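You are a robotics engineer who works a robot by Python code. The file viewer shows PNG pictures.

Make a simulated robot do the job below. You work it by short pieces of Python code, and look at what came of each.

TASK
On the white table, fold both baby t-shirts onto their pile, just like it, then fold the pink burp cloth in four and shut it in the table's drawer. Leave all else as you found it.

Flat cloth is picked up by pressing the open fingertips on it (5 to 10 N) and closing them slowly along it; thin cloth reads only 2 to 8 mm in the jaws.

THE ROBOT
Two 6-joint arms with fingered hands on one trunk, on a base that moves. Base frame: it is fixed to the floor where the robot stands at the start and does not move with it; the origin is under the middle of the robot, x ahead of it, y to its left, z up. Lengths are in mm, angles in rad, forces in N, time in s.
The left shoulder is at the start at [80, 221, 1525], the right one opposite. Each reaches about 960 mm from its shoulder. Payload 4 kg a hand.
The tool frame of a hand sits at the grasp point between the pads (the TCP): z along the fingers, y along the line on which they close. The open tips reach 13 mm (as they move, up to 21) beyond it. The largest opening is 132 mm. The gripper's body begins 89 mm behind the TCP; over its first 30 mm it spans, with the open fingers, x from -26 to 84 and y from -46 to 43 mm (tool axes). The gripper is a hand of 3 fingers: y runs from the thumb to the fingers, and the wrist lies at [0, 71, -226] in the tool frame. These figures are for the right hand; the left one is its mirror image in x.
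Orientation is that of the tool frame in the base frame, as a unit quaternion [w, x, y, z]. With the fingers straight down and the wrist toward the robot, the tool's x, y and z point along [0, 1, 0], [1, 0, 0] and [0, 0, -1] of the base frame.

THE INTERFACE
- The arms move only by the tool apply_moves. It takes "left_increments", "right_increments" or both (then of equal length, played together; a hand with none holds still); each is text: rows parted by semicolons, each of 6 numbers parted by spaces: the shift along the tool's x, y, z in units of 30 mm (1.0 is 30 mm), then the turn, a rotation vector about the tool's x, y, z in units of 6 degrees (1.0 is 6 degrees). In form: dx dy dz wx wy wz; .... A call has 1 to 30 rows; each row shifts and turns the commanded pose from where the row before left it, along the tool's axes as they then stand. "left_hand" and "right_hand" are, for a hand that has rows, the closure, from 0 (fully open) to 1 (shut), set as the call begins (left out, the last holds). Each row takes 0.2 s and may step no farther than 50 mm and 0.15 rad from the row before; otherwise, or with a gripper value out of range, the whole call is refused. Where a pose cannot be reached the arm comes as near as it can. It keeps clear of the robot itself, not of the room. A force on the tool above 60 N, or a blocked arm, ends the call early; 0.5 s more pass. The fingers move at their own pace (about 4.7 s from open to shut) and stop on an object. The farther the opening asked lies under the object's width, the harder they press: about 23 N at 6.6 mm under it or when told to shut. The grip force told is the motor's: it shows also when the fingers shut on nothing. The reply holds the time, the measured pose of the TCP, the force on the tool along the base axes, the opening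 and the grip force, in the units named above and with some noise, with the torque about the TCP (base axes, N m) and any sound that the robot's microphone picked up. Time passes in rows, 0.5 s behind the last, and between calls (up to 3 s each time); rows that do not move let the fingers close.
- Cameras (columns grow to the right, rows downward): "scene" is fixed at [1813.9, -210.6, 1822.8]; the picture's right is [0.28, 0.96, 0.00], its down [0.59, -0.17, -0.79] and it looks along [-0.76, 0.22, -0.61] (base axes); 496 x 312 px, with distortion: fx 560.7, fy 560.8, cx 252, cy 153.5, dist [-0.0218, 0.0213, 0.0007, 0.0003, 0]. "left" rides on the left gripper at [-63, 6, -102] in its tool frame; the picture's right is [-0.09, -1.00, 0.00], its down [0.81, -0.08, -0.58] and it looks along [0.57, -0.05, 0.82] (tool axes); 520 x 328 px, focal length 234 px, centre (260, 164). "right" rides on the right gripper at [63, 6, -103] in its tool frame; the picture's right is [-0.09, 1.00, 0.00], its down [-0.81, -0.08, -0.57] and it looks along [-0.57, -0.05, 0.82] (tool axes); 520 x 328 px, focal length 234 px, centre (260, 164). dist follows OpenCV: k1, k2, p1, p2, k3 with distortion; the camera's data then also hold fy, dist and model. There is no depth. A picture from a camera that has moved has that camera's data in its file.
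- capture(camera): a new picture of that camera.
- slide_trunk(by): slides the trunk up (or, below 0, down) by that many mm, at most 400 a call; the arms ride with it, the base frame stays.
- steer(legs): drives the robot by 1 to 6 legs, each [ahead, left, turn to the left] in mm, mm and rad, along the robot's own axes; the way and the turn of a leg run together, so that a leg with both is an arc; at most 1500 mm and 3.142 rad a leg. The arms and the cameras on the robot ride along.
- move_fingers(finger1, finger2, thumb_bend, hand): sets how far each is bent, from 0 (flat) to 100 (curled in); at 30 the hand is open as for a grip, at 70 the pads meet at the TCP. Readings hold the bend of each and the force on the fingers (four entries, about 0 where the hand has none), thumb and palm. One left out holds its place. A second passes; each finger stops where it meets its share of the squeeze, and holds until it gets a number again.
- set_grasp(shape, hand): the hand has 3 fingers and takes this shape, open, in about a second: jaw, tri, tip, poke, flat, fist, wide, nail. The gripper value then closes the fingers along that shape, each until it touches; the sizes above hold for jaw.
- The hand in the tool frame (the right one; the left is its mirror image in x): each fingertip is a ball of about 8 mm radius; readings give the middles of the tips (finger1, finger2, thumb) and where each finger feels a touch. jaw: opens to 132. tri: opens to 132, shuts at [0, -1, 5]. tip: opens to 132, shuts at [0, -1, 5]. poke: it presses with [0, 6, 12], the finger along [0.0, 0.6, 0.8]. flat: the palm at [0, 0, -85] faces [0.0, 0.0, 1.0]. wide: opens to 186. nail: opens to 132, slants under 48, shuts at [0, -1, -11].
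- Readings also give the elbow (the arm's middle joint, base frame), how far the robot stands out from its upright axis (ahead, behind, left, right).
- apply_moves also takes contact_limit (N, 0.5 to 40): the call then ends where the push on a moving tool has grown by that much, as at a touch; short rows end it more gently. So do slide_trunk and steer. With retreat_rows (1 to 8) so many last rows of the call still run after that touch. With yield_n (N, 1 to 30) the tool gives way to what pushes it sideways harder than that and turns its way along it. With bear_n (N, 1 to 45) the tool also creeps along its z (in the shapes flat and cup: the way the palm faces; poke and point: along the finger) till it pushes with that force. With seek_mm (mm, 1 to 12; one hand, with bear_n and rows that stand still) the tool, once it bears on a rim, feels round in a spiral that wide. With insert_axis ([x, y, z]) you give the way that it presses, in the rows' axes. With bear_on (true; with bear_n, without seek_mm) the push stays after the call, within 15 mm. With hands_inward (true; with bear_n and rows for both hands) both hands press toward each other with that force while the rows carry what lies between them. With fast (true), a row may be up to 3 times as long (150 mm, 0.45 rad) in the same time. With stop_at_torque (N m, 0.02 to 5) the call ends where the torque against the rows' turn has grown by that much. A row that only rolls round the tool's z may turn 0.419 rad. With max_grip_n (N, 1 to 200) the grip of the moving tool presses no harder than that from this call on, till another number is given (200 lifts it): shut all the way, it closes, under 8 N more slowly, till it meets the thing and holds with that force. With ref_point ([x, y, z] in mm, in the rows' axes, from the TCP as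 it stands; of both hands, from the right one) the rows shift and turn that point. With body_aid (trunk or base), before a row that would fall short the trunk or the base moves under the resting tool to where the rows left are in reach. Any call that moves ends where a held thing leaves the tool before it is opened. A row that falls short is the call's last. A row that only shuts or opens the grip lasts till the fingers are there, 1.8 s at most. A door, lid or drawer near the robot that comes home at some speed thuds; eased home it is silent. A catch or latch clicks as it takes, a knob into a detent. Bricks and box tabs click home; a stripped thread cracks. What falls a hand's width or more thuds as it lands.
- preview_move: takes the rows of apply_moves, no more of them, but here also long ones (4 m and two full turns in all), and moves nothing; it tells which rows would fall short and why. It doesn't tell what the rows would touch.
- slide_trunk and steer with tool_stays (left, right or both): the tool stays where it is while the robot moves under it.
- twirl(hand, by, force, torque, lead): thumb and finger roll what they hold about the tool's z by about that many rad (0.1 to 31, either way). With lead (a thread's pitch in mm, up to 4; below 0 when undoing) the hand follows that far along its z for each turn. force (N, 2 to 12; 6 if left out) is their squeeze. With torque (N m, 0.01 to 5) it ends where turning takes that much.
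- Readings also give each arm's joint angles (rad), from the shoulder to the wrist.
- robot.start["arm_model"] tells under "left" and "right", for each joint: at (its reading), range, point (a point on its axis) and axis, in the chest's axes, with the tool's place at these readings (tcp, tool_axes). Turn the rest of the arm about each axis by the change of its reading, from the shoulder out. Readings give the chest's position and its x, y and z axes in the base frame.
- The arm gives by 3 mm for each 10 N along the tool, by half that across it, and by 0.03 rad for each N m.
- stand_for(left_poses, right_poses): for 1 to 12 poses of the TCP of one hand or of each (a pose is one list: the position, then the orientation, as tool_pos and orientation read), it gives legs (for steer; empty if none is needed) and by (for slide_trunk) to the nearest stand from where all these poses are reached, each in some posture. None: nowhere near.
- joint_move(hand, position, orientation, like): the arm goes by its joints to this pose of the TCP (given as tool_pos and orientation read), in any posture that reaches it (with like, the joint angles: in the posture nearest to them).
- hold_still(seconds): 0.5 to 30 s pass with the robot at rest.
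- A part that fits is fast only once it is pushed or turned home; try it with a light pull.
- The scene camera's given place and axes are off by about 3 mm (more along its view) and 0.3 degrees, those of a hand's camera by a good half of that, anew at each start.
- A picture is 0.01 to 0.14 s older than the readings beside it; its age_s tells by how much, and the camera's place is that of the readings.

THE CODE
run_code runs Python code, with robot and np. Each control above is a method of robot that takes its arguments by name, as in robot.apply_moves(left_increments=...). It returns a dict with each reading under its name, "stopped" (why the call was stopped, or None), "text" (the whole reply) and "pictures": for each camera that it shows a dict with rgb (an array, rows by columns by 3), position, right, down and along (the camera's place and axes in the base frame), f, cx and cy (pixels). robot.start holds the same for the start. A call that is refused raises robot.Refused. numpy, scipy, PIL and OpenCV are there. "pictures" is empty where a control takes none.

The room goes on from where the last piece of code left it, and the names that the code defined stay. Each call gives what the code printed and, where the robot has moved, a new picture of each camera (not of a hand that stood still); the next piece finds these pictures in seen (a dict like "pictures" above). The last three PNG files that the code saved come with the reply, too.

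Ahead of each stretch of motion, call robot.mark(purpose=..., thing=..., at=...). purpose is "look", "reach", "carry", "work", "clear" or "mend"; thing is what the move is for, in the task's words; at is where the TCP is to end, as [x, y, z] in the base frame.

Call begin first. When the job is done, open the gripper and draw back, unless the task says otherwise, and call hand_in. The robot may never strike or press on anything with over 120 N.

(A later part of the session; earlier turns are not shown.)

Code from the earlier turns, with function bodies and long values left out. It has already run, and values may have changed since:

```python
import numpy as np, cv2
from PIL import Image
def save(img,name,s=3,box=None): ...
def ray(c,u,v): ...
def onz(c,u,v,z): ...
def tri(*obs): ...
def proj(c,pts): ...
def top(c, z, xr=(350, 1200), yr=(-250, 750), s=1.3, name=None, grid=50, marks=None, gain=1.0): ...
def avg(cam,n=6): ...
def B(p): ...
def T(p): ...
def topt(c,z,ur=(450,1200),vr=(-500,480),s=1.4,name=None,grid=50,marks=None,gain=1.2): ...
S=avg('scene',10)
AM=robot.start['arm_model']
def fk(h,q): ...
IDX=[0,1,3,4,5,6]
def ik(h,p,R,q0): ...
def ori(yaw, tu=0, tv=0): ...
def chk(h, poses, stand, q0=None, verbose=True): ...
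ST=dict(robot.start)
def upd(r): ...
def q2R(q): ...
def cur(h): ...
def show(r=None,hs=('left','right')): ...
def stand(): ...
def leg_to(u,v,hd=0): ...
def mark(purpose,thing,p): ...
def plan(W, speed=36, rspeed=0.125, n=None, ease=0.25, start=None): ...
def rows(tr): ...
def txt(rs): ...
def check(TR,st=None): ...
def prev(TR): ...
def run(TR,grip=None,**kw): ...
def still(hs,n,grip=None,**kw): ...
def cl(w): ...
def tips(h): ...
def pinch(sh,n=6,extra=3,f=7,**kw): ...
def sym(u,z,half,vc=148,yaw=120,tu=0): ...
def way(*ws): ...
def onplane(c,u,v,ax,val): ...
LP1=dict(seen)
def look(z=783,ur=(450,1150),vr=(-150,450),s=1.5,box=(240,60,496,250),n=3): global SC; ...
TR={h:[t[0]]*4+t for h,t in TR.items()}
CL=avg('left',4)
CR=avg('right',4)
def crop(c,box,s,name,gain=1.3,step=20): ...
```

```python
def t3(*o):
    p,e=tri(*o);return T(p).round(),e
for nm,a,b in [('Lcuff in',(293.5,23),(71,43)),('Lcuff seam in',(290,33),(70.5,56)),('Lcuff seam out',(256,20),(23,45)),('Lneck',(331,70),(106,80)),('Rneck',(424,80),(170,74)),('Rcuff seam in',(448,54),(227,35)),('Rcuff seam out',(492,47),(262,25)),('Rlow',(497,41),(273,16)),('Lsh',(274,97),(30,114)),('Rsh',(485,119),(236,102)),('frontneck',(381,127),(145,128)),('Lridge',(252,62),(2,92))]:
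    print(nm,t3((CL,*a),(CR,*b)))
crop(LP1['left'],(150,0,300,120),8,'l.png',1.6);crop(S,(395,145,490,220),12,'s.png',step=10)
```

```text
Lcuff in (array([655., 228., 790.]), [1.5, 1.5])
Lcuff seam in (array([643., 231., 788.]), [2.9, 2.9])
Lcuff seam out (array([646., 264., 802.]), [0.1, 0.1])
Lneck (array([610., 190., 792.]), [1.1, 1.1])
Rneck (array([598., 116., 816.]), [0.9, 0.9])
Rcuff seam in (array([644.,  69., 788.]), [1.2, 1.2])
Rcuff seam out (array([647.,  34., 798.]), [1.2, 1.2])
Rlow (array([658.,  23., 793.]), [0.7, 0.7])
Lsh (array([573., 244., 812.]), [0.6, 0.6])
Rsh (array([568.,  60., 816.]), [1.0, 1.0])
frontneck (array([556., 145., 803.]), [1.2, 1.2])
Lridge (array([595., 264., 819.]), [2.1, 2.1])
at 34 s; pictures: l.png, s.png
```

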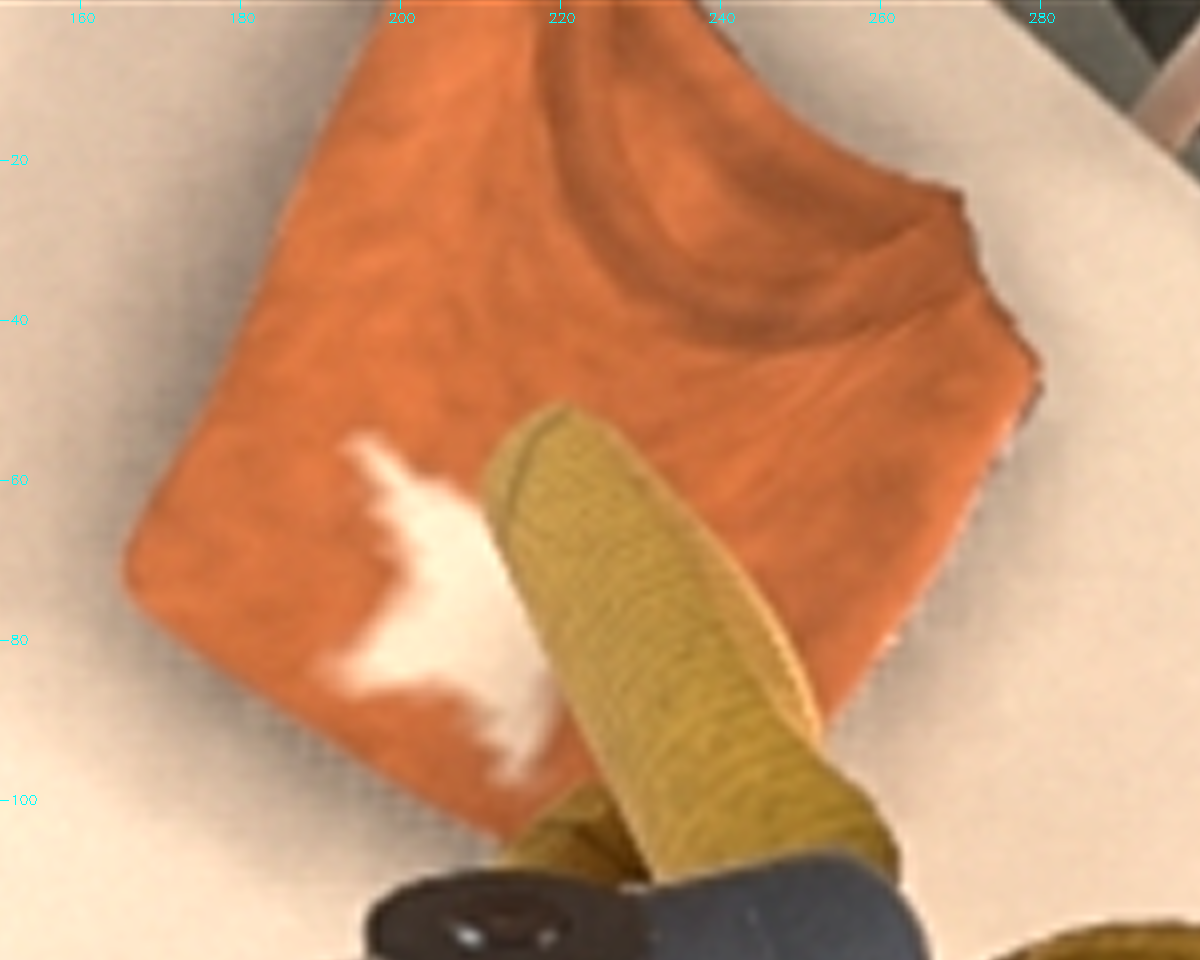

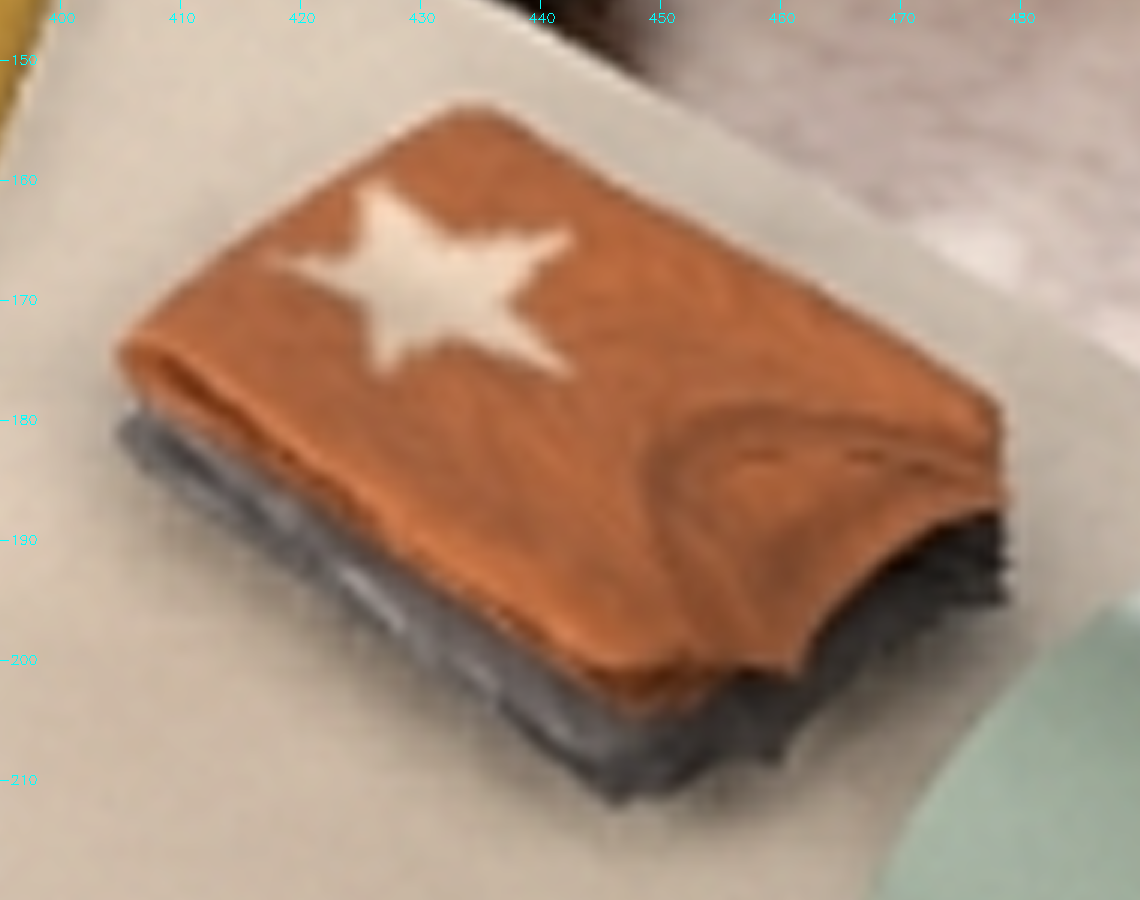

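```python
A=LP1['left']
for nm,a,b in [('neckR',(269.5,24),(461,201)),('starL',(193,54),(443,164)),('corner',(280,46),(447,201)),('starBL',(190,84),(425.5,160)),('starBR',(214,98),(418,167)),('nearL',(165.5,71),(435,153.5))]:
    print(nm,t3((A,*a),(S,*b)))
def curve3(c1,p1,c2,poly):
    # point p1 of c1 against a polyline in c2
    poly=np.array(poly,float);best=None
    for a,b in zip(poly[:-1],poly[1:]):
        for t in np.linspace(0,1,25):
            p,e=tri((c1,*p1),(c2,*(a+(b-a)*t)))
            if best is None or e[0]<best[1]: best=(T(p).round(),e[0])
    return best
for nm,a,b in [('Lcollarseam',(321,80),(95,91)),('Lsh corner',(315,84),(88,95)),('Rcollarseam',(437,91),(183,81)),('Rsh corner',(447,101),(192,87)),('backseam L',(338,95),(112,100))]:
    print(nm,t3((CL,*a),(CR,*b)))
edgeS=[(326,116),(326.5,123),(326,128),(324,131),(323,136)]
for p in [(290,92),(298,85),(307,81),(318,80)]: print(p,curve3(CL,p,SC,edgeS))
for ln in (15,25):
  chk('left',[((598,205,806),ori(30,0,-ln)),((540,205,860),ori(30,20,-ln)),((470,205,805),ori(30,45,-ln))],stand(),ST['left_joint angles'])
  chk('right',[((590,100,812),ori(-28,0,ln)),((540,100,860),ori(-28,20,ln)),((470,100,805),ori(-28,45,ln))],stand(),ST['right_joint angles'])
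```

```text
neckR (array([1077.,  244.,  807.]), [3.0, 3.0])
starL (array([955., 326., 817.]), [2.4, 2.4])
corner (array([1056.,  209.,  812.]), [3.2, 3.2])
starBL (array([911., 307., 813.]), [3.8, 3.8])
starBR (array([915., 263., 812.]), [1.4, 1.4])
nearL (array([909., 349., 816.]), [1.3, 1.3])
Lcollarseam (array([599., 199., 794.]), [0.8, 0.8])
Lsh corner (array([595., 205., 795.]), [0.4, 0.4])
Rcollarseam (array([589., 104., 816.]), [0.3, 0.3])
Rsh corner (array([582.,  96., 818.]), [0.6, 0.6])
backseam L (array([587., 182., 794.]), [0.3, 0.3])
(290, 92) (array([573., 231., 822.]), 1.7)
(298, 85) (array([577., 225., 826.]), 1.6)
(307, 81) (array([580., 220., 830.]), 0.4)
(318, 80) (array([598., 203., 797.]), 0.1)
left [598 205 806] [-0.14 -0.04  1.6   0.71 -2.01  0.76] err 13.6
left [540 205 860] [-0.19 -0.38  2.08  0.64 -1.86  0.71] err 0.0
left [470 205 805] [-0.57 -0.75  2.02  0.53 -0.91  0.62] err 0.0
right [590 100 812] [-0.28  0.    1.58  0.76 -2.    0.86] err 0.0
right [540 100 860] [-0.42 -0.32  2.05  0.64 -1.75  0.87] err 0.0
right [470 100 805] [-0.96 -0.64  1.99  0.29 -0.84  1.11] err 0.0
left [598 205 806] [-0.05 -0.05  1.55  0.82 -2.01  0.63] err 17.2
left [540 205 860] [-0.04 -0.38  2.03  0.77 -1.9   0.53] err 0.0
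left [470 205 805] [-0.15 -0.75  1.96  0.81 -1.14  0.07] err 0.0
right [590 100 812] [-0.19 -0.01  1.54  0.87 -2.    0.72] err 0.0
right [540 100 860] [-0.28 -0.35  2.01  0.78 -1.75  0.68] err 0.0
right [470 100 805] [-0.73 -0.68  1.95  0.66 -0.8   0.6 ] err 0.0
at 34 s; pictures: none, as the robot has not moved
```

```python
OL=ori(27,6,-18);OR=ori(-30,6,18)
TR=plan({'left':[((585,218,865),ori(35,10,-15)),((588,214,835),OL)],'right':[((581,91,865),ori(-38,10,15)),((584,95,840),OR)]},speed=25)
ok=check(TR);prev(TR)
check(plan({'left':[((588,213,806),OL)],'right':[((584,96,812),OR)]},start={h:t[-1] for h,t in TR.items()}))
if ok:
    mark('mend','yellow baby t-shirt, collar',(588,213,806))
    r=run(TR,cl(32))
    print(np.round(tips('left')),np.round(tips('right')))
    crop(r['pictures']['left'],(100,20,420,260),4,'l.png',1.6);crop(r['pictures']['right'],(100,20,420,260),4,'r.png',1.2);crop(r['pictures']['scene'],(260,80,380,175),10,'s.png',step=10)
```

```text
left n 12 maxerr 17.1 at 12 qmin [-0.23 -0.81  1.79  0.7  -2.01  0.67] qmax [-0.02 -0.15  2.24  0.82 -0.79  1.15] dq 0.18 step 16 0.12
right n 12 maxerr 0.0 at 9 qmin [-0.68 -0.75  1.76  0.36 -1.97  0.87] qmax [-0.26 -0.09  2.22  0.79 -0.56  1.77] dq 0.19 step 14 0.12
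left hand would fall short: row 10, 11 (row 10: joint 5 at its end (1 is at the shoulder); short by 5.0 mm and 0.087 rad; the last pose is in reach with the trunk moved by 50.0 mm; with body_aid the robot looks for a place from which the rows are in reach)
left fingertips at the last pose, as now bent (base frame): [[488.0, 433.0, 833.0], [471.0, 448.0, 825.0], [444.0, 401.0, 833.0]]
right fingertips at the last pose, as now bent (base frame): [[531.0, 321.0, 837.0], [527.0, 299.0, 829.0], [477.0, 316.0, 838.0]]
left n 2 maxerr 17.1 at 0 qmin [-0.11 -0.15  1.68  0.68 -2.01  0.61] qmax [-0.09 -0.11  1.79  0.7  -2.01  0.67] dq 0.06 step 15 0.00
right n 2 maxerr 0.0 at 2 qmin [-0.26 -0.09  1.67  0.77 -1.97  0.81] qmax [-0.26 -0.09  1.76  0.79 -1.91  0.87] dq 0.04 step 14 0.00
at 34 s; pictures: scene
```

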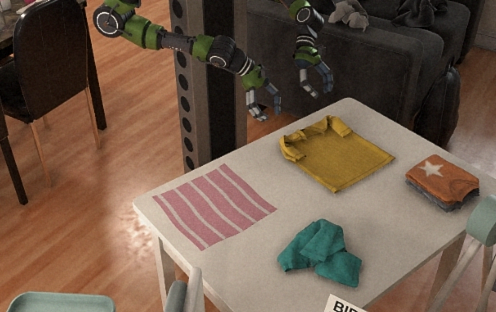

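```python
OL=ori(32,14,-18);OR=ori(-30,8,18)
TR=plan({'left':[((580,218,862),ori(42,20,-15)),((586,214,833),OL)],'right':[((578,91,862),ori(-40,14,15)),((583,95,838),OR)]},speed=25)
ok=check(TR)
check(plan({'left':[((588,213,804),OL)],'right':[((584,96,812),OR)]},start={h:t[-1] for h,t in TR.items()}))
if ok:
    mark('mend','yellow baby t-shirt, collar',(588,213,806))
    r=run(TR,cl(32))
    print(np.round(tips('left')),np.round(tips('right')))
    crop(r['pictures']['left'],(100,20,420,260),4,'l.png',1.6);crop(r['pictures']['right'],(100,20,420,260),4,'r.png',1.2);crop(r['pictures']['scene'],(260,80,380,175),10,'s.png',step=10)
```

```text
left n 12 maxerr 0.0 at 10 qmin [-0.23 -0.81  1.84  0.71 -1.95  0.66] qmax [-0.06 -0.2   2.24  0.81 -0.79  1.15] dq 0.15 step 13 0.11
right n 12 maxerr 0.0 at 10 qmin [-0.68 -0.75  1.78  0.36 -1.94  0.85] qmax [-0.26 -0.11  2.22  0.78 -0.56  1.77] dq 0.18 step 12 0.11
left n 2 maxerr 0.0 at 2 qmin [-0.08 -0.2   1.75  0.69 -1.95  0.61] qmax [-0.08 -0.19  1.84  0.71 -1.88  0.66] dq 0.05 step 15 0.00
right n 2 maxerr 0.0 at 0 qmin [-0.26 -0.11  1.69  0.76 -1.94  0.79] qmax [-0.26 -0.11  1.78  0.77 -1.88  0.85] dq 0.04 step 13 0.00
t 37.5 stopped: None []
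left [586.4 214.4 833.1] yaw 32 z [ 0.24 -0.31 -0.92] F [ 1.2 -0.4  1.5] w 30.4 g 0.0 ff [0.0, 0.0, 0.1, 0.0, 0.1, 0.0] q [-0.07 -0.19  1.84  0.72 -1.95  0.65]
right [583.8  95.  837.4] yaw -30 z [ 0.13  0.31 -0.94] F [-0.4 -1.6  1.2] w 31.8 g 0.2 ff [0.0, 0.0, 0.0, 0.0, 0.1, 0.1] q [-0.25 -0.1   1.77  0.78 -1.95  0.85]
[[614. 215. 834.]
 [602. 235. 823.]
 [566. 199. 829.]] [[611.  94. 835.]
 [599.  75. 827.]
 [562. 109. 834.]]
Traceback (most recent call last):
  File "code24", line 10, in <module>
    crop(r['pictures']['left'],(100,20,420,260),4,'l.png',1.6);crop(r['pictures']['right'],(100,20,420,260),4,'r.png',1.2);crop(r['pictures']['scene'],(260,80,380,175),10,'s.png',step=10)
         ~~~~~~~~~~~~~^^^^^^^^
KeyError: 'left'
at 37 s; pictures: scene, right, left
```

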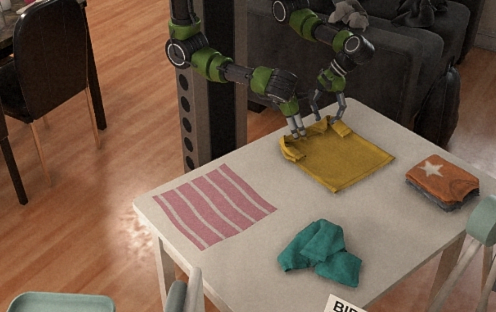

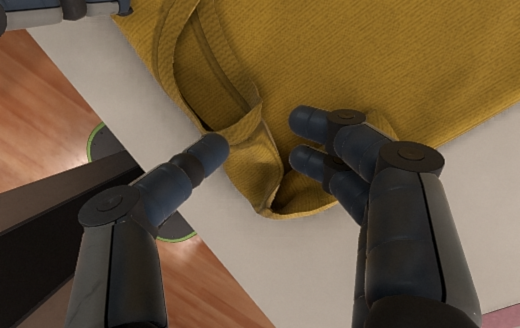

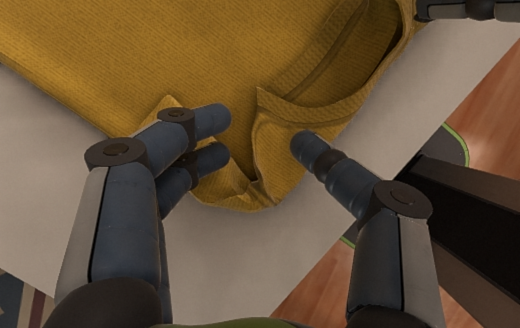

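```python
def overlay(c,pts,col=(255,0,0)):
    c=dict(c);im=c['rgb'].copy()
    for u,v in proj(c,[B(p) for p in pts]): cv2.circle(im,(int(round(u)),int(round(v))),1,col,-1)
    c['rgb']=im;return c
def tipsat(h,p,R): return [np.array(p)+R@np.array(t) for t in ST[h+'_fingertips']]+[np.array(p)+R@np.array([0,0,5])]
L2=seen['left'];R2=seen['right']
crop(overlay(L2,tipsat('left',(588,213,804),OL)),(160,50,400,240),5,'l.png',1.6);crop(overlay(R2,tipsat('right',(584,96,812),OR)),(140,50,380,240),5,'r.png',1.2)
eL=[(259,110),(253,130),(252,150),(256,175),(262,190)]
for p in [(290,92),(298,85),(307,81),(318,80)]: print(p,curve3(CL,p,L2,eL))
eR=[(262,120),(272,140),(280,165),(278,185),(268,207)]
for p in [(190,83),(205,85),(220,87),(229,92)]: print(p,curve3(CR,p,R2,eR))
```

```text
(290, 92) (array([577., 230., 813.]), 0.3)
(298, 85) (array([582., 225., 819.]), 0.0)
(307, 81) (array([591., 216., 809.]), 0.0)
(318, 80) (array([597., 203., 799.]), 0.1)
(190, 83) (array([589., 100., 812.]), 0.0)
(205, 85) (array([586.,  87., 811.]), 0.0)
(220, 87) (array([580.,  73., 818.]), 0.0)
(229, 92) (array([576.,  67., 814.]), 0.7)
at 37 s; pictures: l.png, r.png
```

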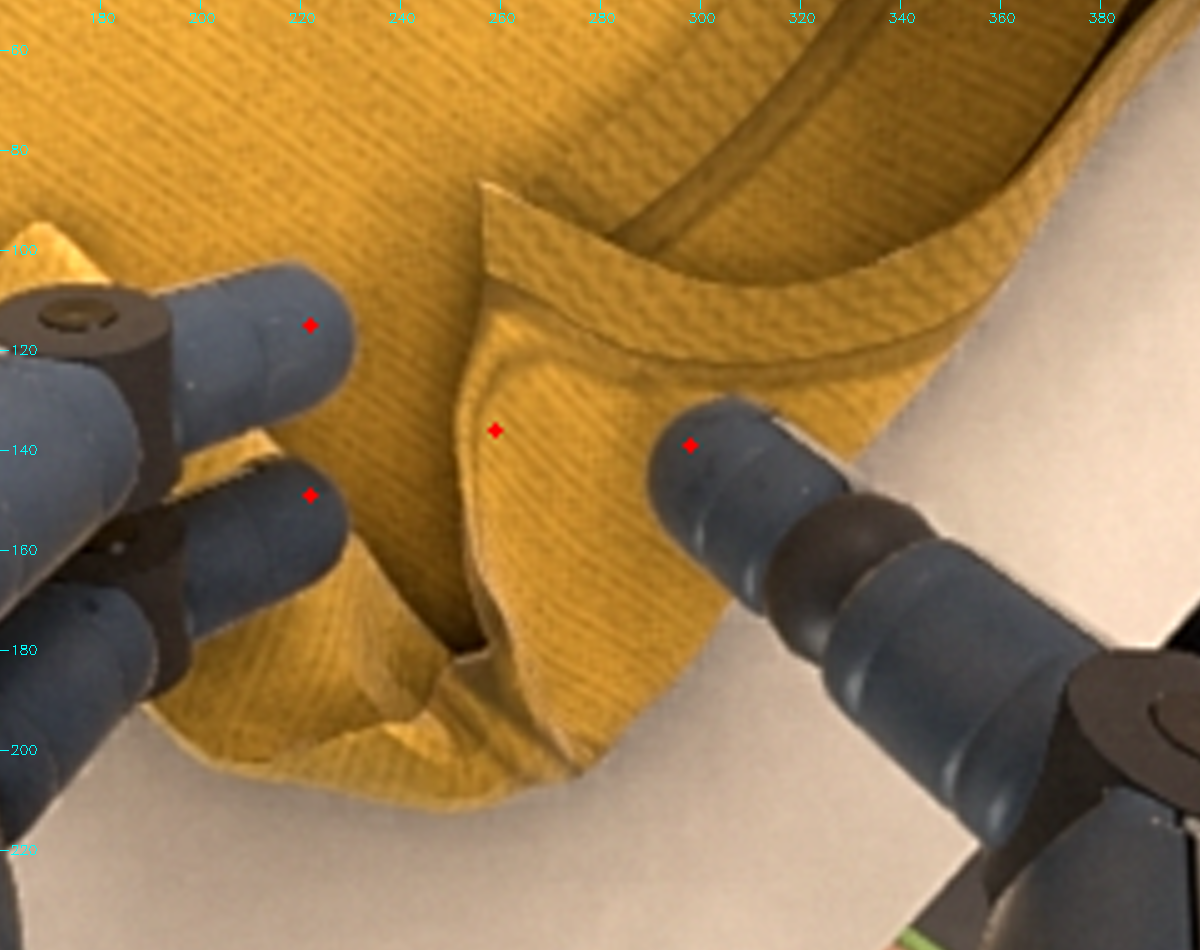

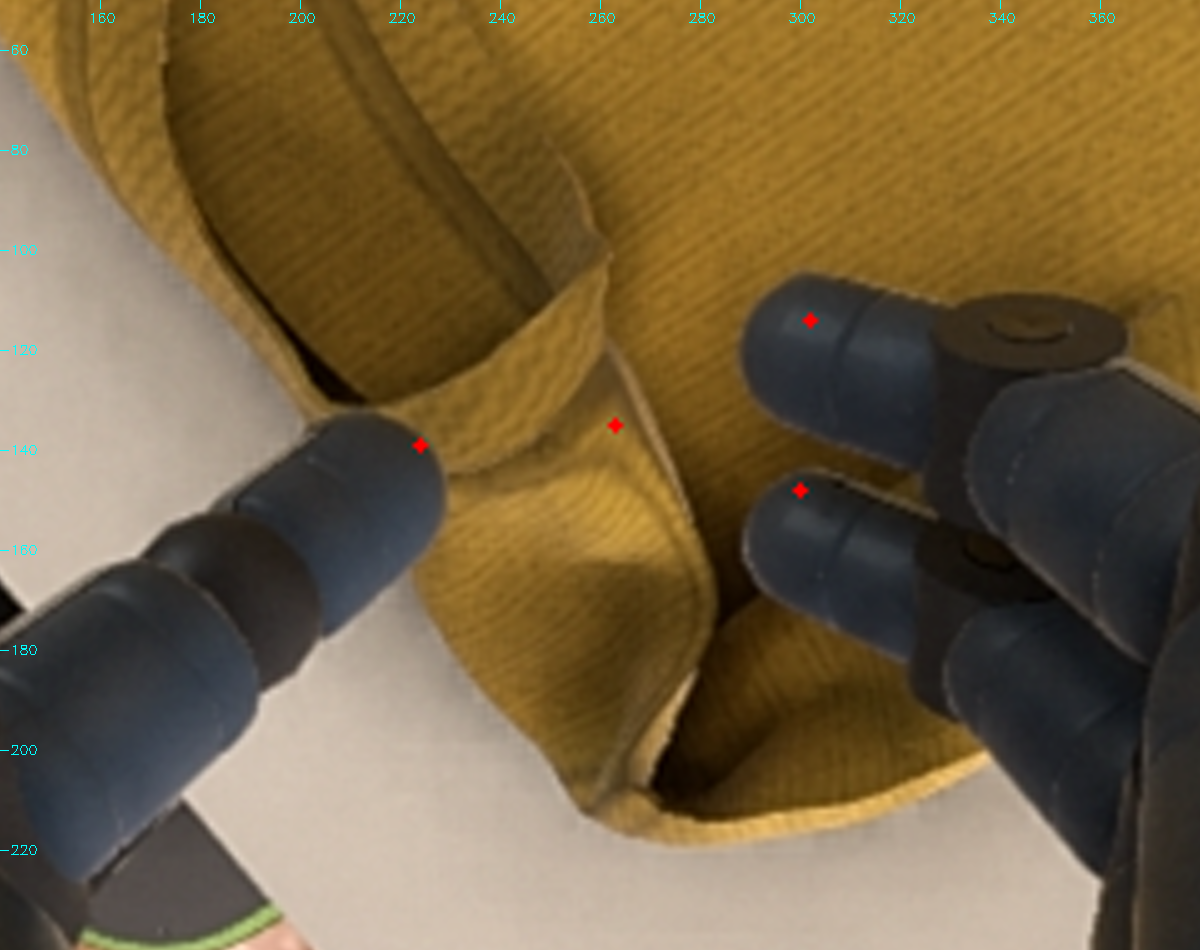

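```python
TR=plan({'left':[((586,212,804),OL)],'right':[((583,93,806),OR)]},n=3)
r=run(TR)
TR=plan({'left':[((576,206,804),OL)],'right':[((572,97,806),OR)]},n=6)
TR={h:t+[t[-1]]*2 for h,t in TR.items()}
r=run(TR,1.0)
def views(box=(140,50,380,240),s=4,sbox=(260,80,400,200)):
    global CL,CR,SC
    CL=avg('left',2);CR=avg('right',2);SC=avg('scene',3)
    crop(CL,box,s,'l.png',1.6);crop(CR,box,s,'r.png',1.2);crop(SC,sbox,int(1200/(sbox[2]-sbox[0])),'s.png',step=10)
views()
```

```text
t 38.5 stopped: None []
left [585.6 211.7 804.1] yaw 32 z [ 0.24 -0.3  -0.92] F [ 1.2 -1.1  0.7] w 30.4 g 0.1 ff [0.0, 0.2, 0.1, 0.0, 0.0, 0.1] q [-0.09 -0.18  1.75  0.69 -1.88  0.62]
right [582.2  92.8 806. ] yaw -30 z [ 0.13  0.31 -0.94] F [-0.2 -1.7  1.9] w 31.8 g 0.2 ff [0.0, 0.0, 0.0, 0.1, 0.1, 0.0] q [-0.25 -0.1   1.67  0.75 -1.89  0.78]
t 40.9 stopped: None []
left [576.3 206.5 803.5] yaw 32 z [ 0.24 -0.3  -0.92] F [1.3 0.  1.4] w 0.0 g 22.8 ff [0.0, 0.0, 0.0, 0.1, 0.0, 0.1] q [-0.11 -0.21  1.77  0.69 -1.87  0.63]
right [572.7  97.5 805.8] yaw -30 z [ 0.14  0.31 -0.94] F [ 0.3 -1.3  0.7] w 0.0 g 22.8 ff [0.1, 0.0, 0.0, 0.0, 0.1, 0.1] q [-0.27 -0.13  1.7   0.75 -1.86  0.78]
at 41 s; pictures: scene, right, left, l.png, r.png, s.png
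```

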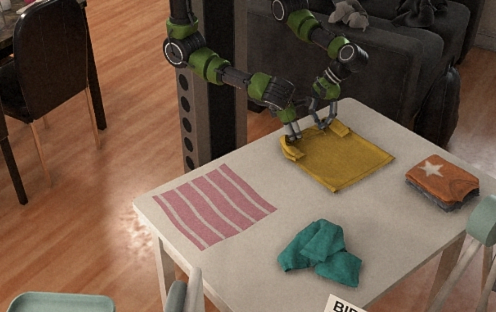

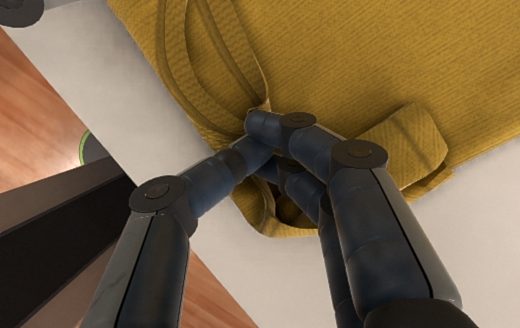

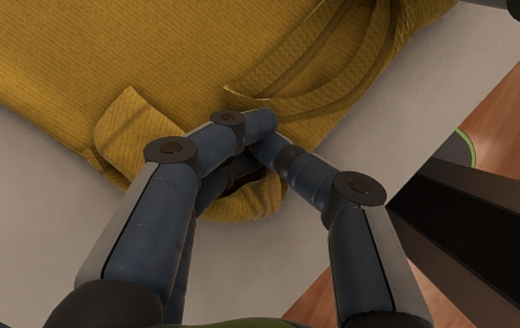

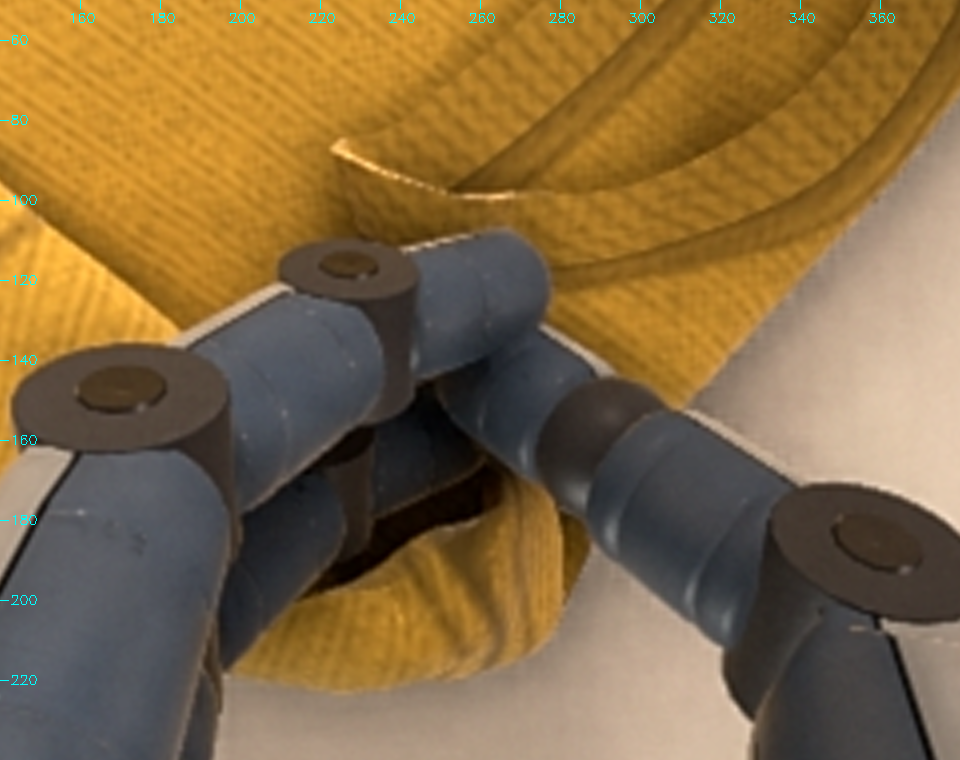

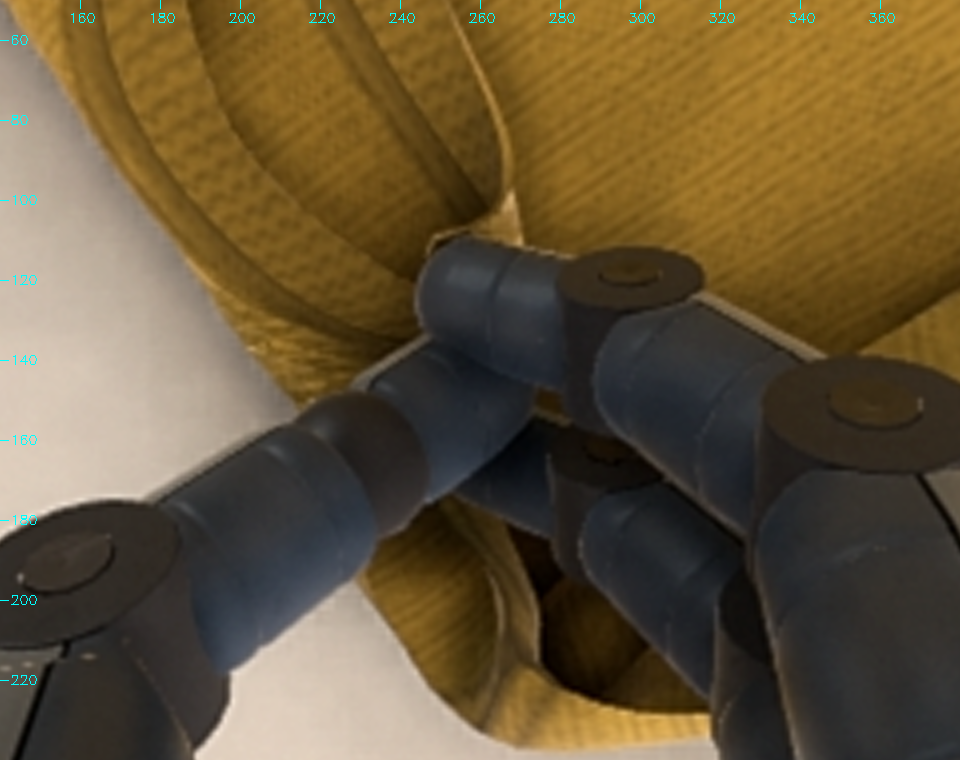

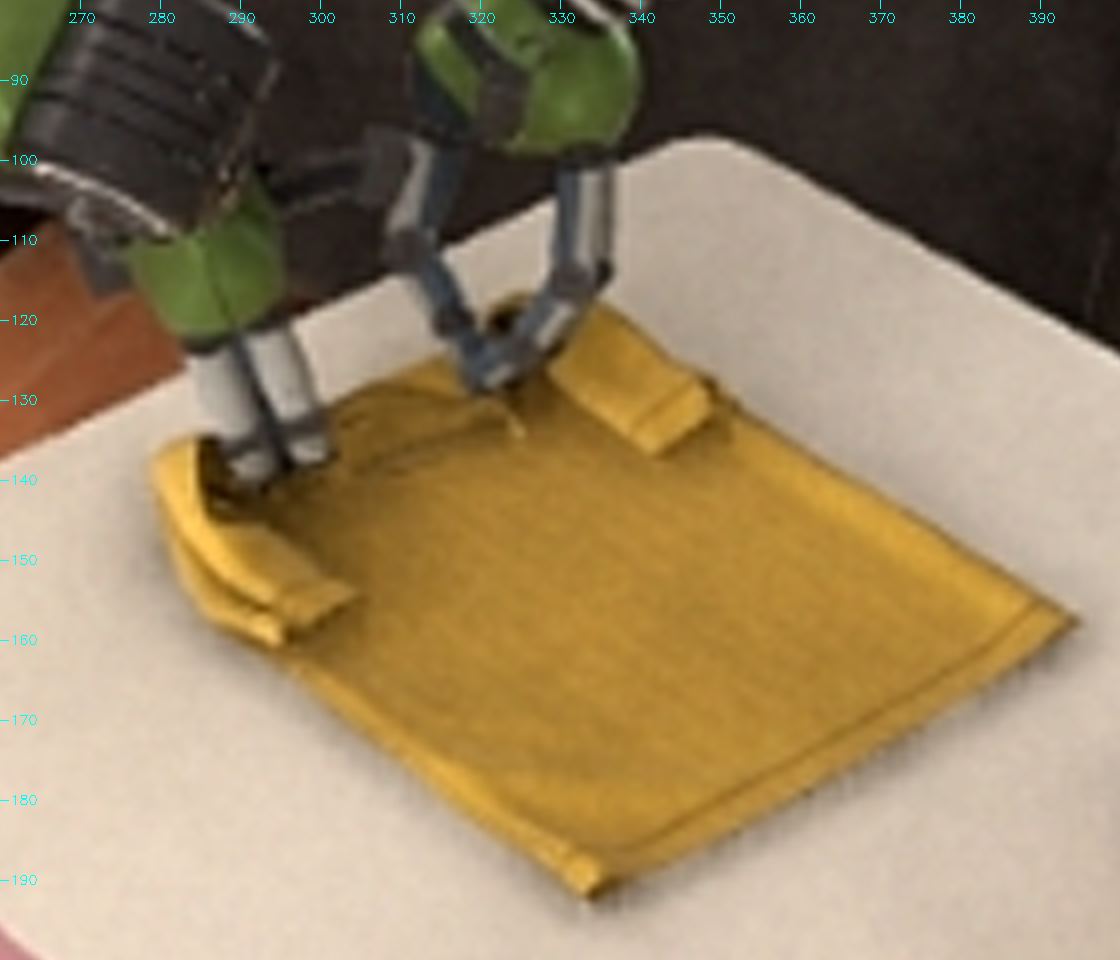

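```python
mark('mend','yellow baby t-shirt, collar',(480,208,803))
TR=plan({'left':[((560,207,822),ori(32,17,-18)),((535,208,830),ori(32,23,-18))],'right':[((558,95,823),ori(-30,13,18)),((535,92,830),ori(-30,21,18))]},speed=14)
if check(TR): r=run(TR)
views()
```

```text
left n 5 maxerr 0.0 at 4 qmin [-0.13 -0.43  1.78  0.67 -1.87  0.58] qmax [-0.11 -0.22  2.01  0.69 -1.73  0.63] dq 0.06 step 13 0.05
right n 5 maxerr 0.0 at 4 qmin [-0.35 -0.37  1.7   0.68 -1.86  0.75] qmax [-0.28 -0.14  1.97  0.75 -1.66  0.79] dq 0.07 step 12 0.07
t 42.5 stopped: None []
left [534.4 207.6 830.9] yaw 34 z [ 0.38 -0.3  -0.87] F [ 1.9 -0.4  0.6] w 0.0 g 23.4 ff [0.0, 0.0, 0.0, 0.0, 0.0, 0.1] q [-0.14 -0.42  2.    0.67 -1.73  0.59]
right [534.3  91.5 830. ] yaw -32 z [ 0.36  0.3  -0.88] F [-0.1 -1.2  0.7] w 0.0 g 22.7 ff [0.0, 0.0, 0.0, 0.0, 0.0, 0.1] q [-0.34 -0.36  1.97  0.68 -1.66  0.74]
at 43 s; pictures: scene, right, left, l.png, r.png, s.png
```

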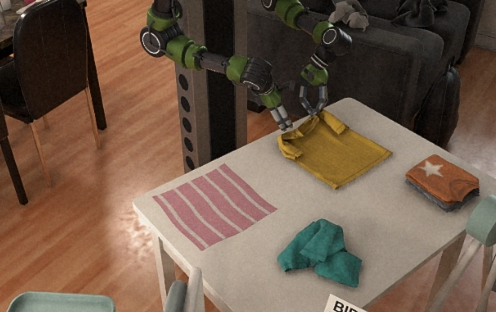

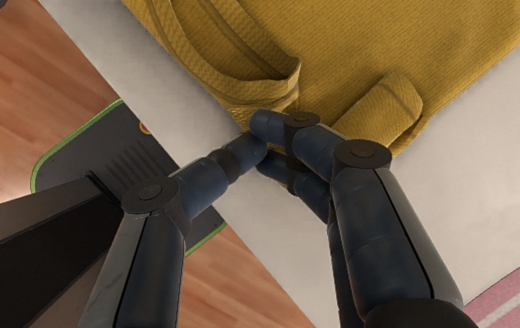

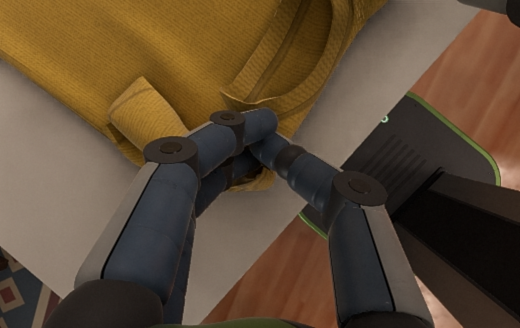

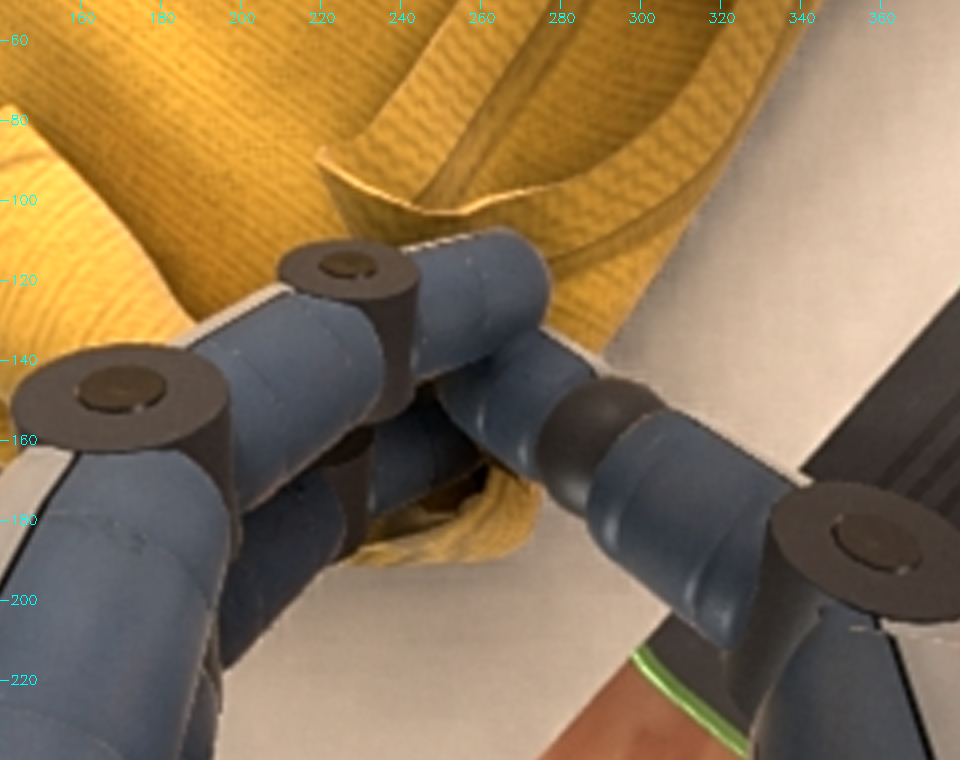

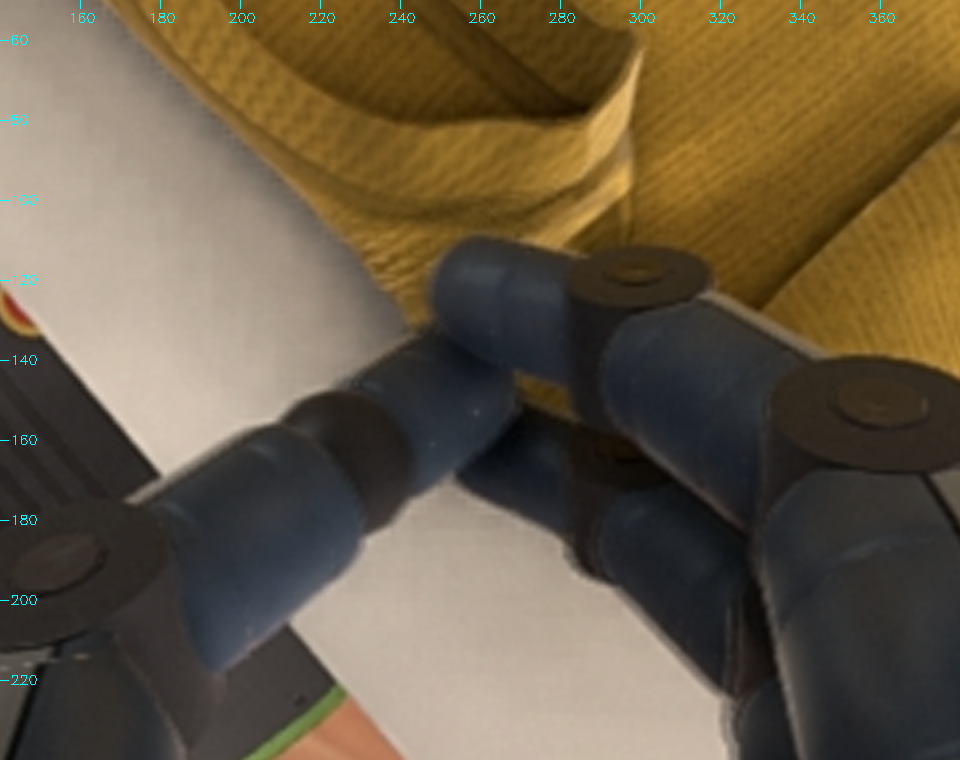

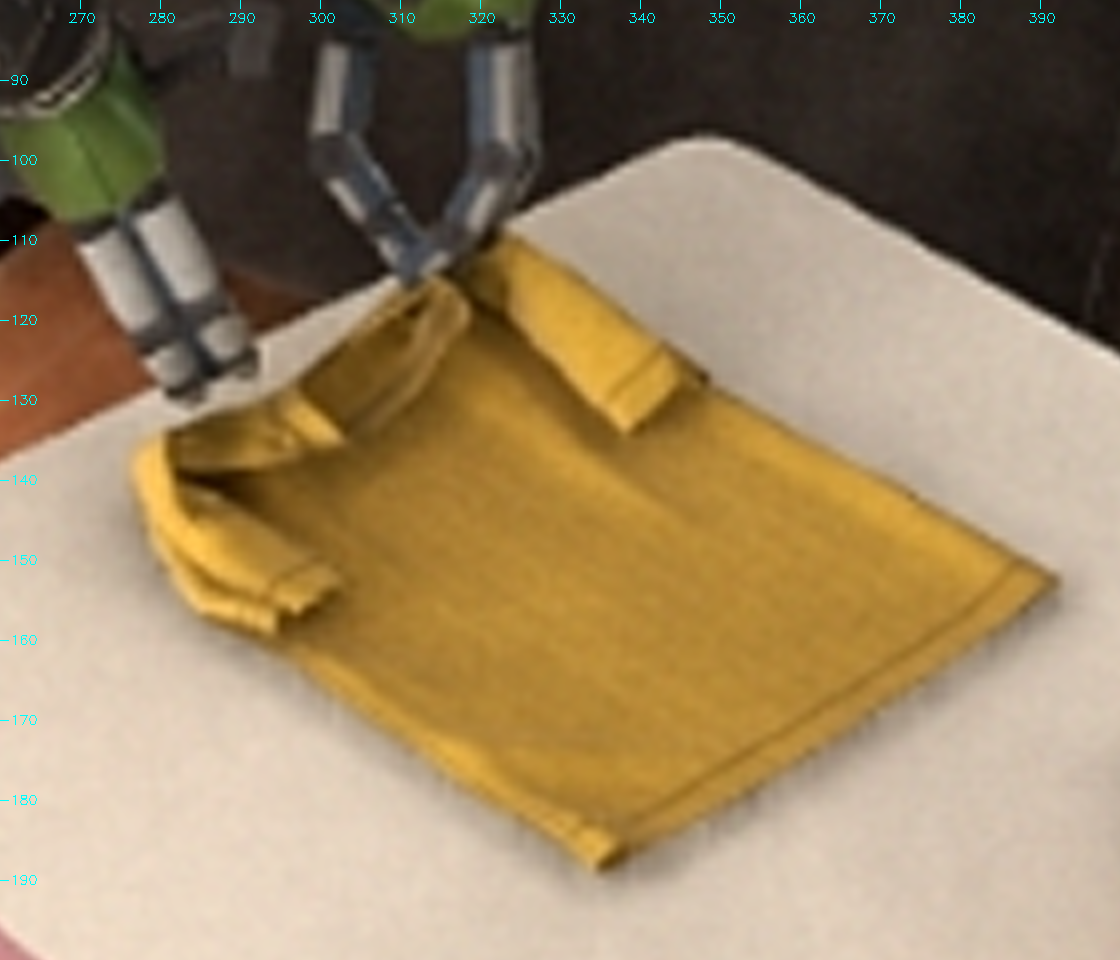

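```python
import itertools
def margin(h,q):
    rg=np.array(AM[h]['range'])[IDX];x=q[IDX];return np.minimum(x-rg[:,0],rg[:,1]-x).min()
st=stand()
q0=dict(left=np.array([-0.05,0.2,0,2.2,0.5,-1.5,2.2]),right=np.array([-0.2,0.2,0,2.2,0.5,-1.5,2.2]))
for cz in (1430,1500):
  res=[]
  for yw,tu,ln in itertools.product((90,120,150),(-20,0,20,40),(0,20,40,60)):
    out=[]
    for h,sg in(('left',1),('right',-1)):
        q,e=chk(h,[((545,148+sg*110,1160),ori(sg*yw,tu,-sg*ln))],(st[0],st[1],cz,0),q0[h],False)[0]
        out.append((e,margin(h,q)))
    if max(o[0] for o in out)<1: res.append((yw,tu,ln,round(min(o[1] for o in out),2)))
  print(cz,res)
look(ur=(450,950),s=2)
```

```text
1430 [(90, -20, 60, np.float64(0.11)), (90, 0, 40, np.float64(0.04)), (90, 0, 60, np.float64(0.13)), (90, 20, 60, np.float64(0.14)), (90, 40, 60, np.float64(0.11)), (120, -20, 60, np.float64(0.06)), (120, 0, 60, np.float64(0.13)), (120, 20, 60, np.float64(0.07)), (120, 40, 60, np.float64(0.09)), (150, 40, 60, np.float64(0.02))]
1500 [(90, -20, 60, np.float64(0.02)), (90, 0, 40, np.float64(0.0)), (90, 0, 60, np.float64(0.04)), (90, 20, 40, np.float64(0.07)), (90, 20, 60, np.float64(0.05)), (90, 40, 40, np.float64(0.06)), (90, 40, 60, np.float64(0.06)), (120, -20, 40, np.float64(0.09)), (120, -20, 60, np.float64(0.18)), (120, 0, 40, np.float64(0.1)), (120, 0, 60, np.float64(0.26)), (120, 20, 40, np.float64(0.02)), (120, 20, 60, np.float64(0.24)), (120, 40, 40, np.float64(0.06)), (120, 40, 60, np.float64(0.28)), (150, 0, 40, np.float64(0.0)), (150, 0, 60, np.float64(0.14)), (150, 20, 60, np.float64(0.15)), (150, 40, 40, np.float64(0.03)), (150, 40, 60, np.float64(0.22))]
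at 43 s; pictures: top.png, s.png
```

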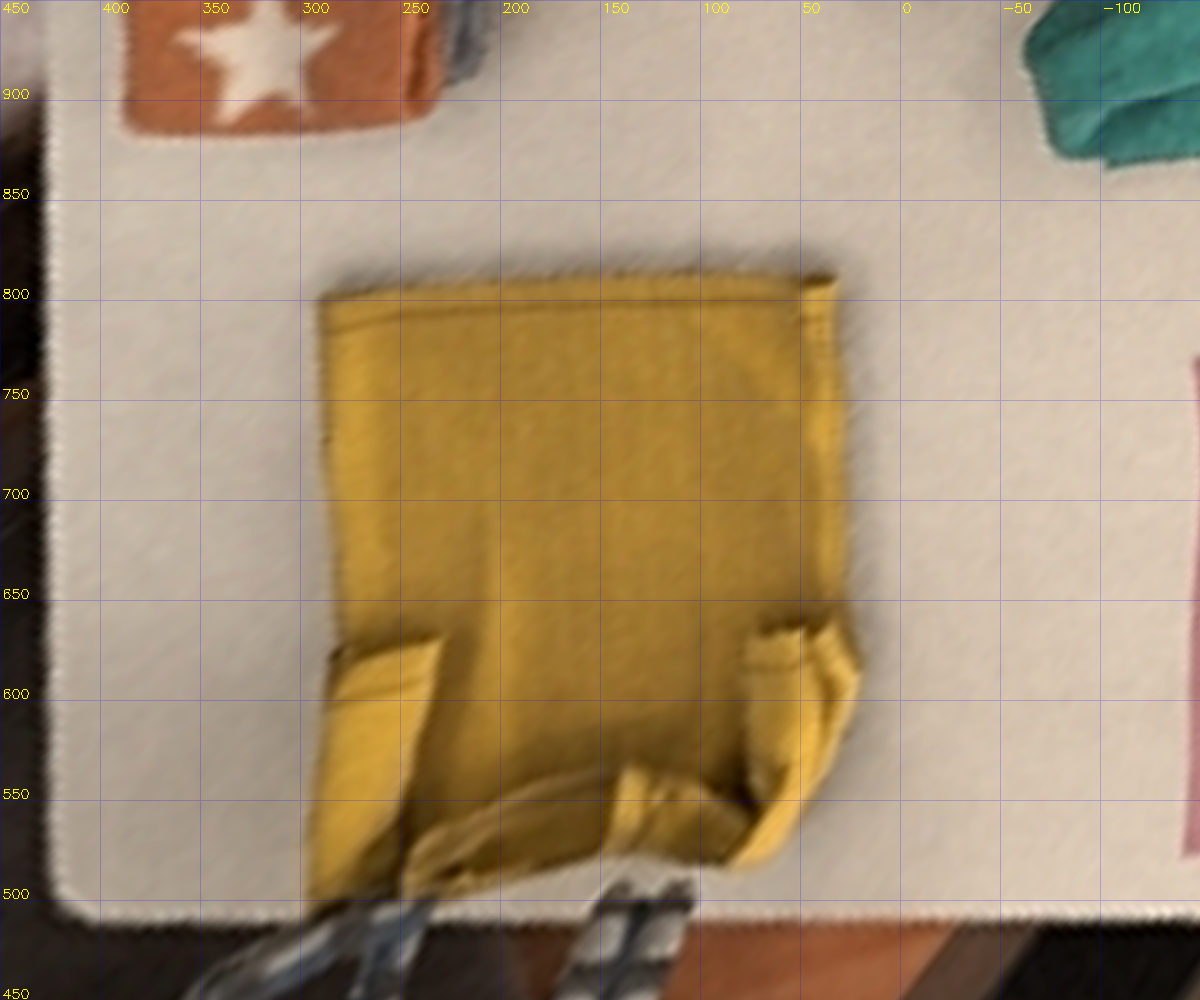

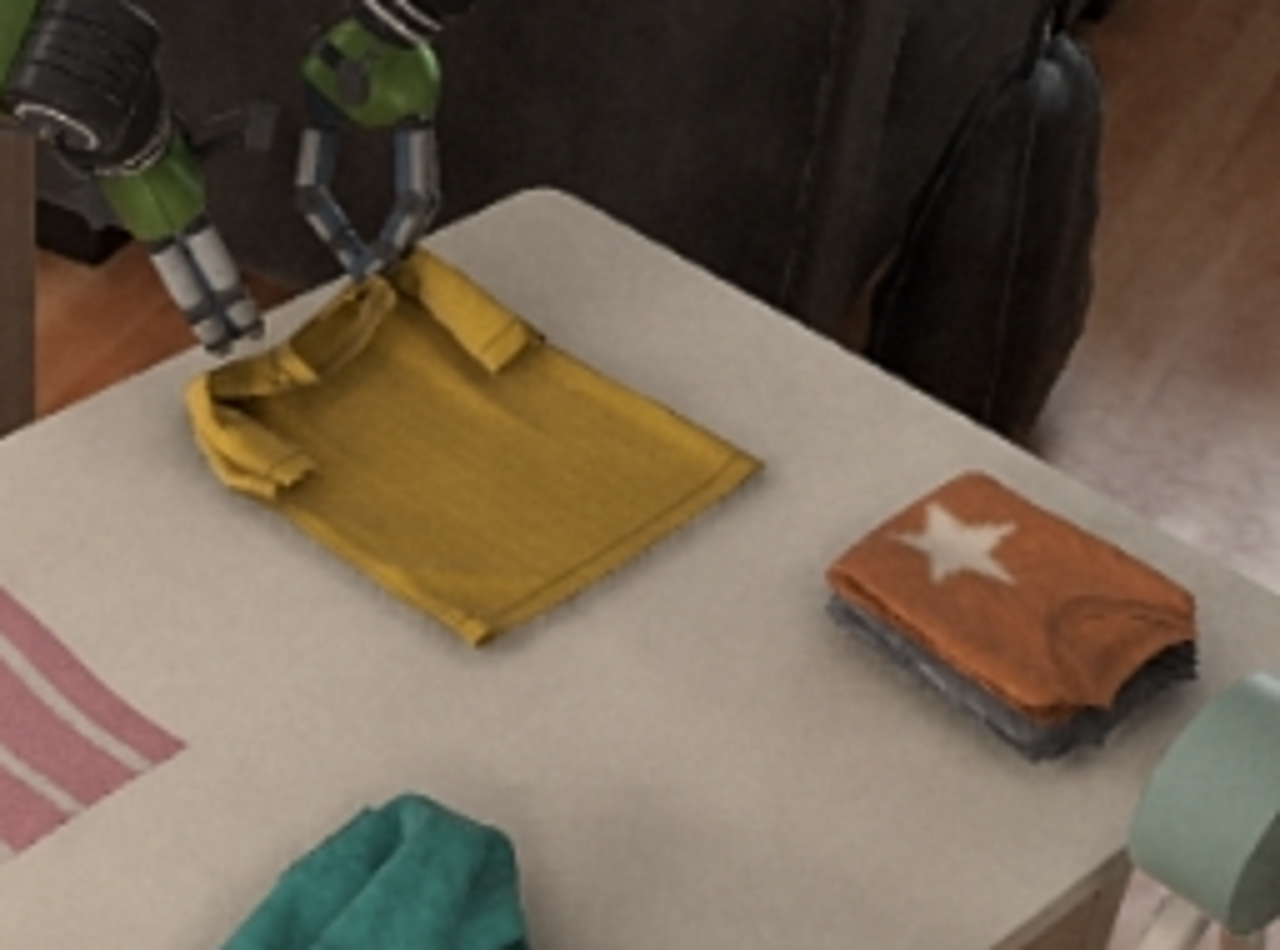

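```python
mark('mend','yellow baby t-shirt, hem corners',(785,262,830))
r=still(('left','right'),4,cl(34))
r=upd(robot.slide_trunk(by=70));show(r)
TR=plan({'left':[((680,245,890),ori(85,12,-8)),((783,264,835),ori(120))],'right':[((680,70,890),ori(-85,12,8)),((790,58,835),ori(-120))]})
if check(TR): r=run(TR)
CL=avg('left',2);CR=avg('right',2);SC=avg('scene',3)
topt(CL,784,(680,850),(150,330),5,'l.png',marks=tips('left'),grid=10,gain=1.6)
topt(CR,784,(680,850),(-10,170),5,'r.png',marks=tips('right'),grid=10)
topt(SC,783,(450,950),(-100,400),2,'top.png');
```

```text
t 44.7 stopped: None []
left [534.5 207.9 830.7] yaw 35 z [ 0.38 -0.3  -0.87] F [ 2.  -0.6  1. ] w 35.0 g 0.0 ff [0.0, 0.1, 0.0, 0.1, 0.0, 0.1] q [-0.14 -0.42  2.    0.67 -1.73  0.59]
right [534.4  91.6 829.8] yaw -32 z [ 0.36  0.3  -0.88] F [ 0.2 -0.6  1.1] w 34.3 g 0.1 ff [0.0, 0.1, 0.0, 0.0, 0.0, 0.1] q [-0.34 -0.36  1.97  0.68 -1.66  0.74]
t 46.1 stopped: None []
left [534.9 207.8 899.9] yaw 34 z [ 0.38 -0.3  -0.87] F [2.3 0.8 1.2] w 35.0 g 0.0 ff [0.0, 0.0, 0.1, 0.0, 0.0, 0.0] q [-0.14 -0.41  2.    0.67 -1.73  0.59]
right [534.9  91.6 899.8] yaw -32 z [ 0.36  0.3  -0.88] F [-0.7 -1.   0.4] w 34.3 g 0.0 ff [0.1, 0.0, 0.0, 0.1, 0.0, 0.0] q [-0.34 -0.36  1.97  0.68 -1.66  0.74]
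left n 17 maxerr 0.0 at 13 qmin [-0.13 -0.43  1.18  0.65 -1.73  0.58] qmax [ 0.    0.25  2.    0.83 -1.1   1.93] dq 0.11 step 22 0.12
right n 17 maxerr 0.0 at 13 qmin [-0.35 -0.37  1.1   0.61 -1.65  0.75] qmax [-0.19  0.3   1.97  0.81 -1.    2.06] dq 0.11 step 23 0.12
t 50.1 stopped: None []
left [783.1 264.1 836. ] yaw 120 z [ 0. -0. -1.] F [ 0.3 -0.7 -0.9] w 35.0 g 0.1 ff [0.0, 0.1, 0.0, 0.1, 0.0, 0.0] q [-0.04  0.25  1.18  0.65 -1.11  1.94]
right [789.9  58.6 834.7] yaw -120 z [-0. -0. -1.] F [0.1 0.3 0.5] w 34.3 g 0.1 ff [0.0, 0.0, 0.0, 0.0, 0.1, 0.1] q [-0.19  0.31  1.1   0.62 -1.    2.05]
at 50 s; pictures: scene, right, left, l.png, r.png, top.png
```

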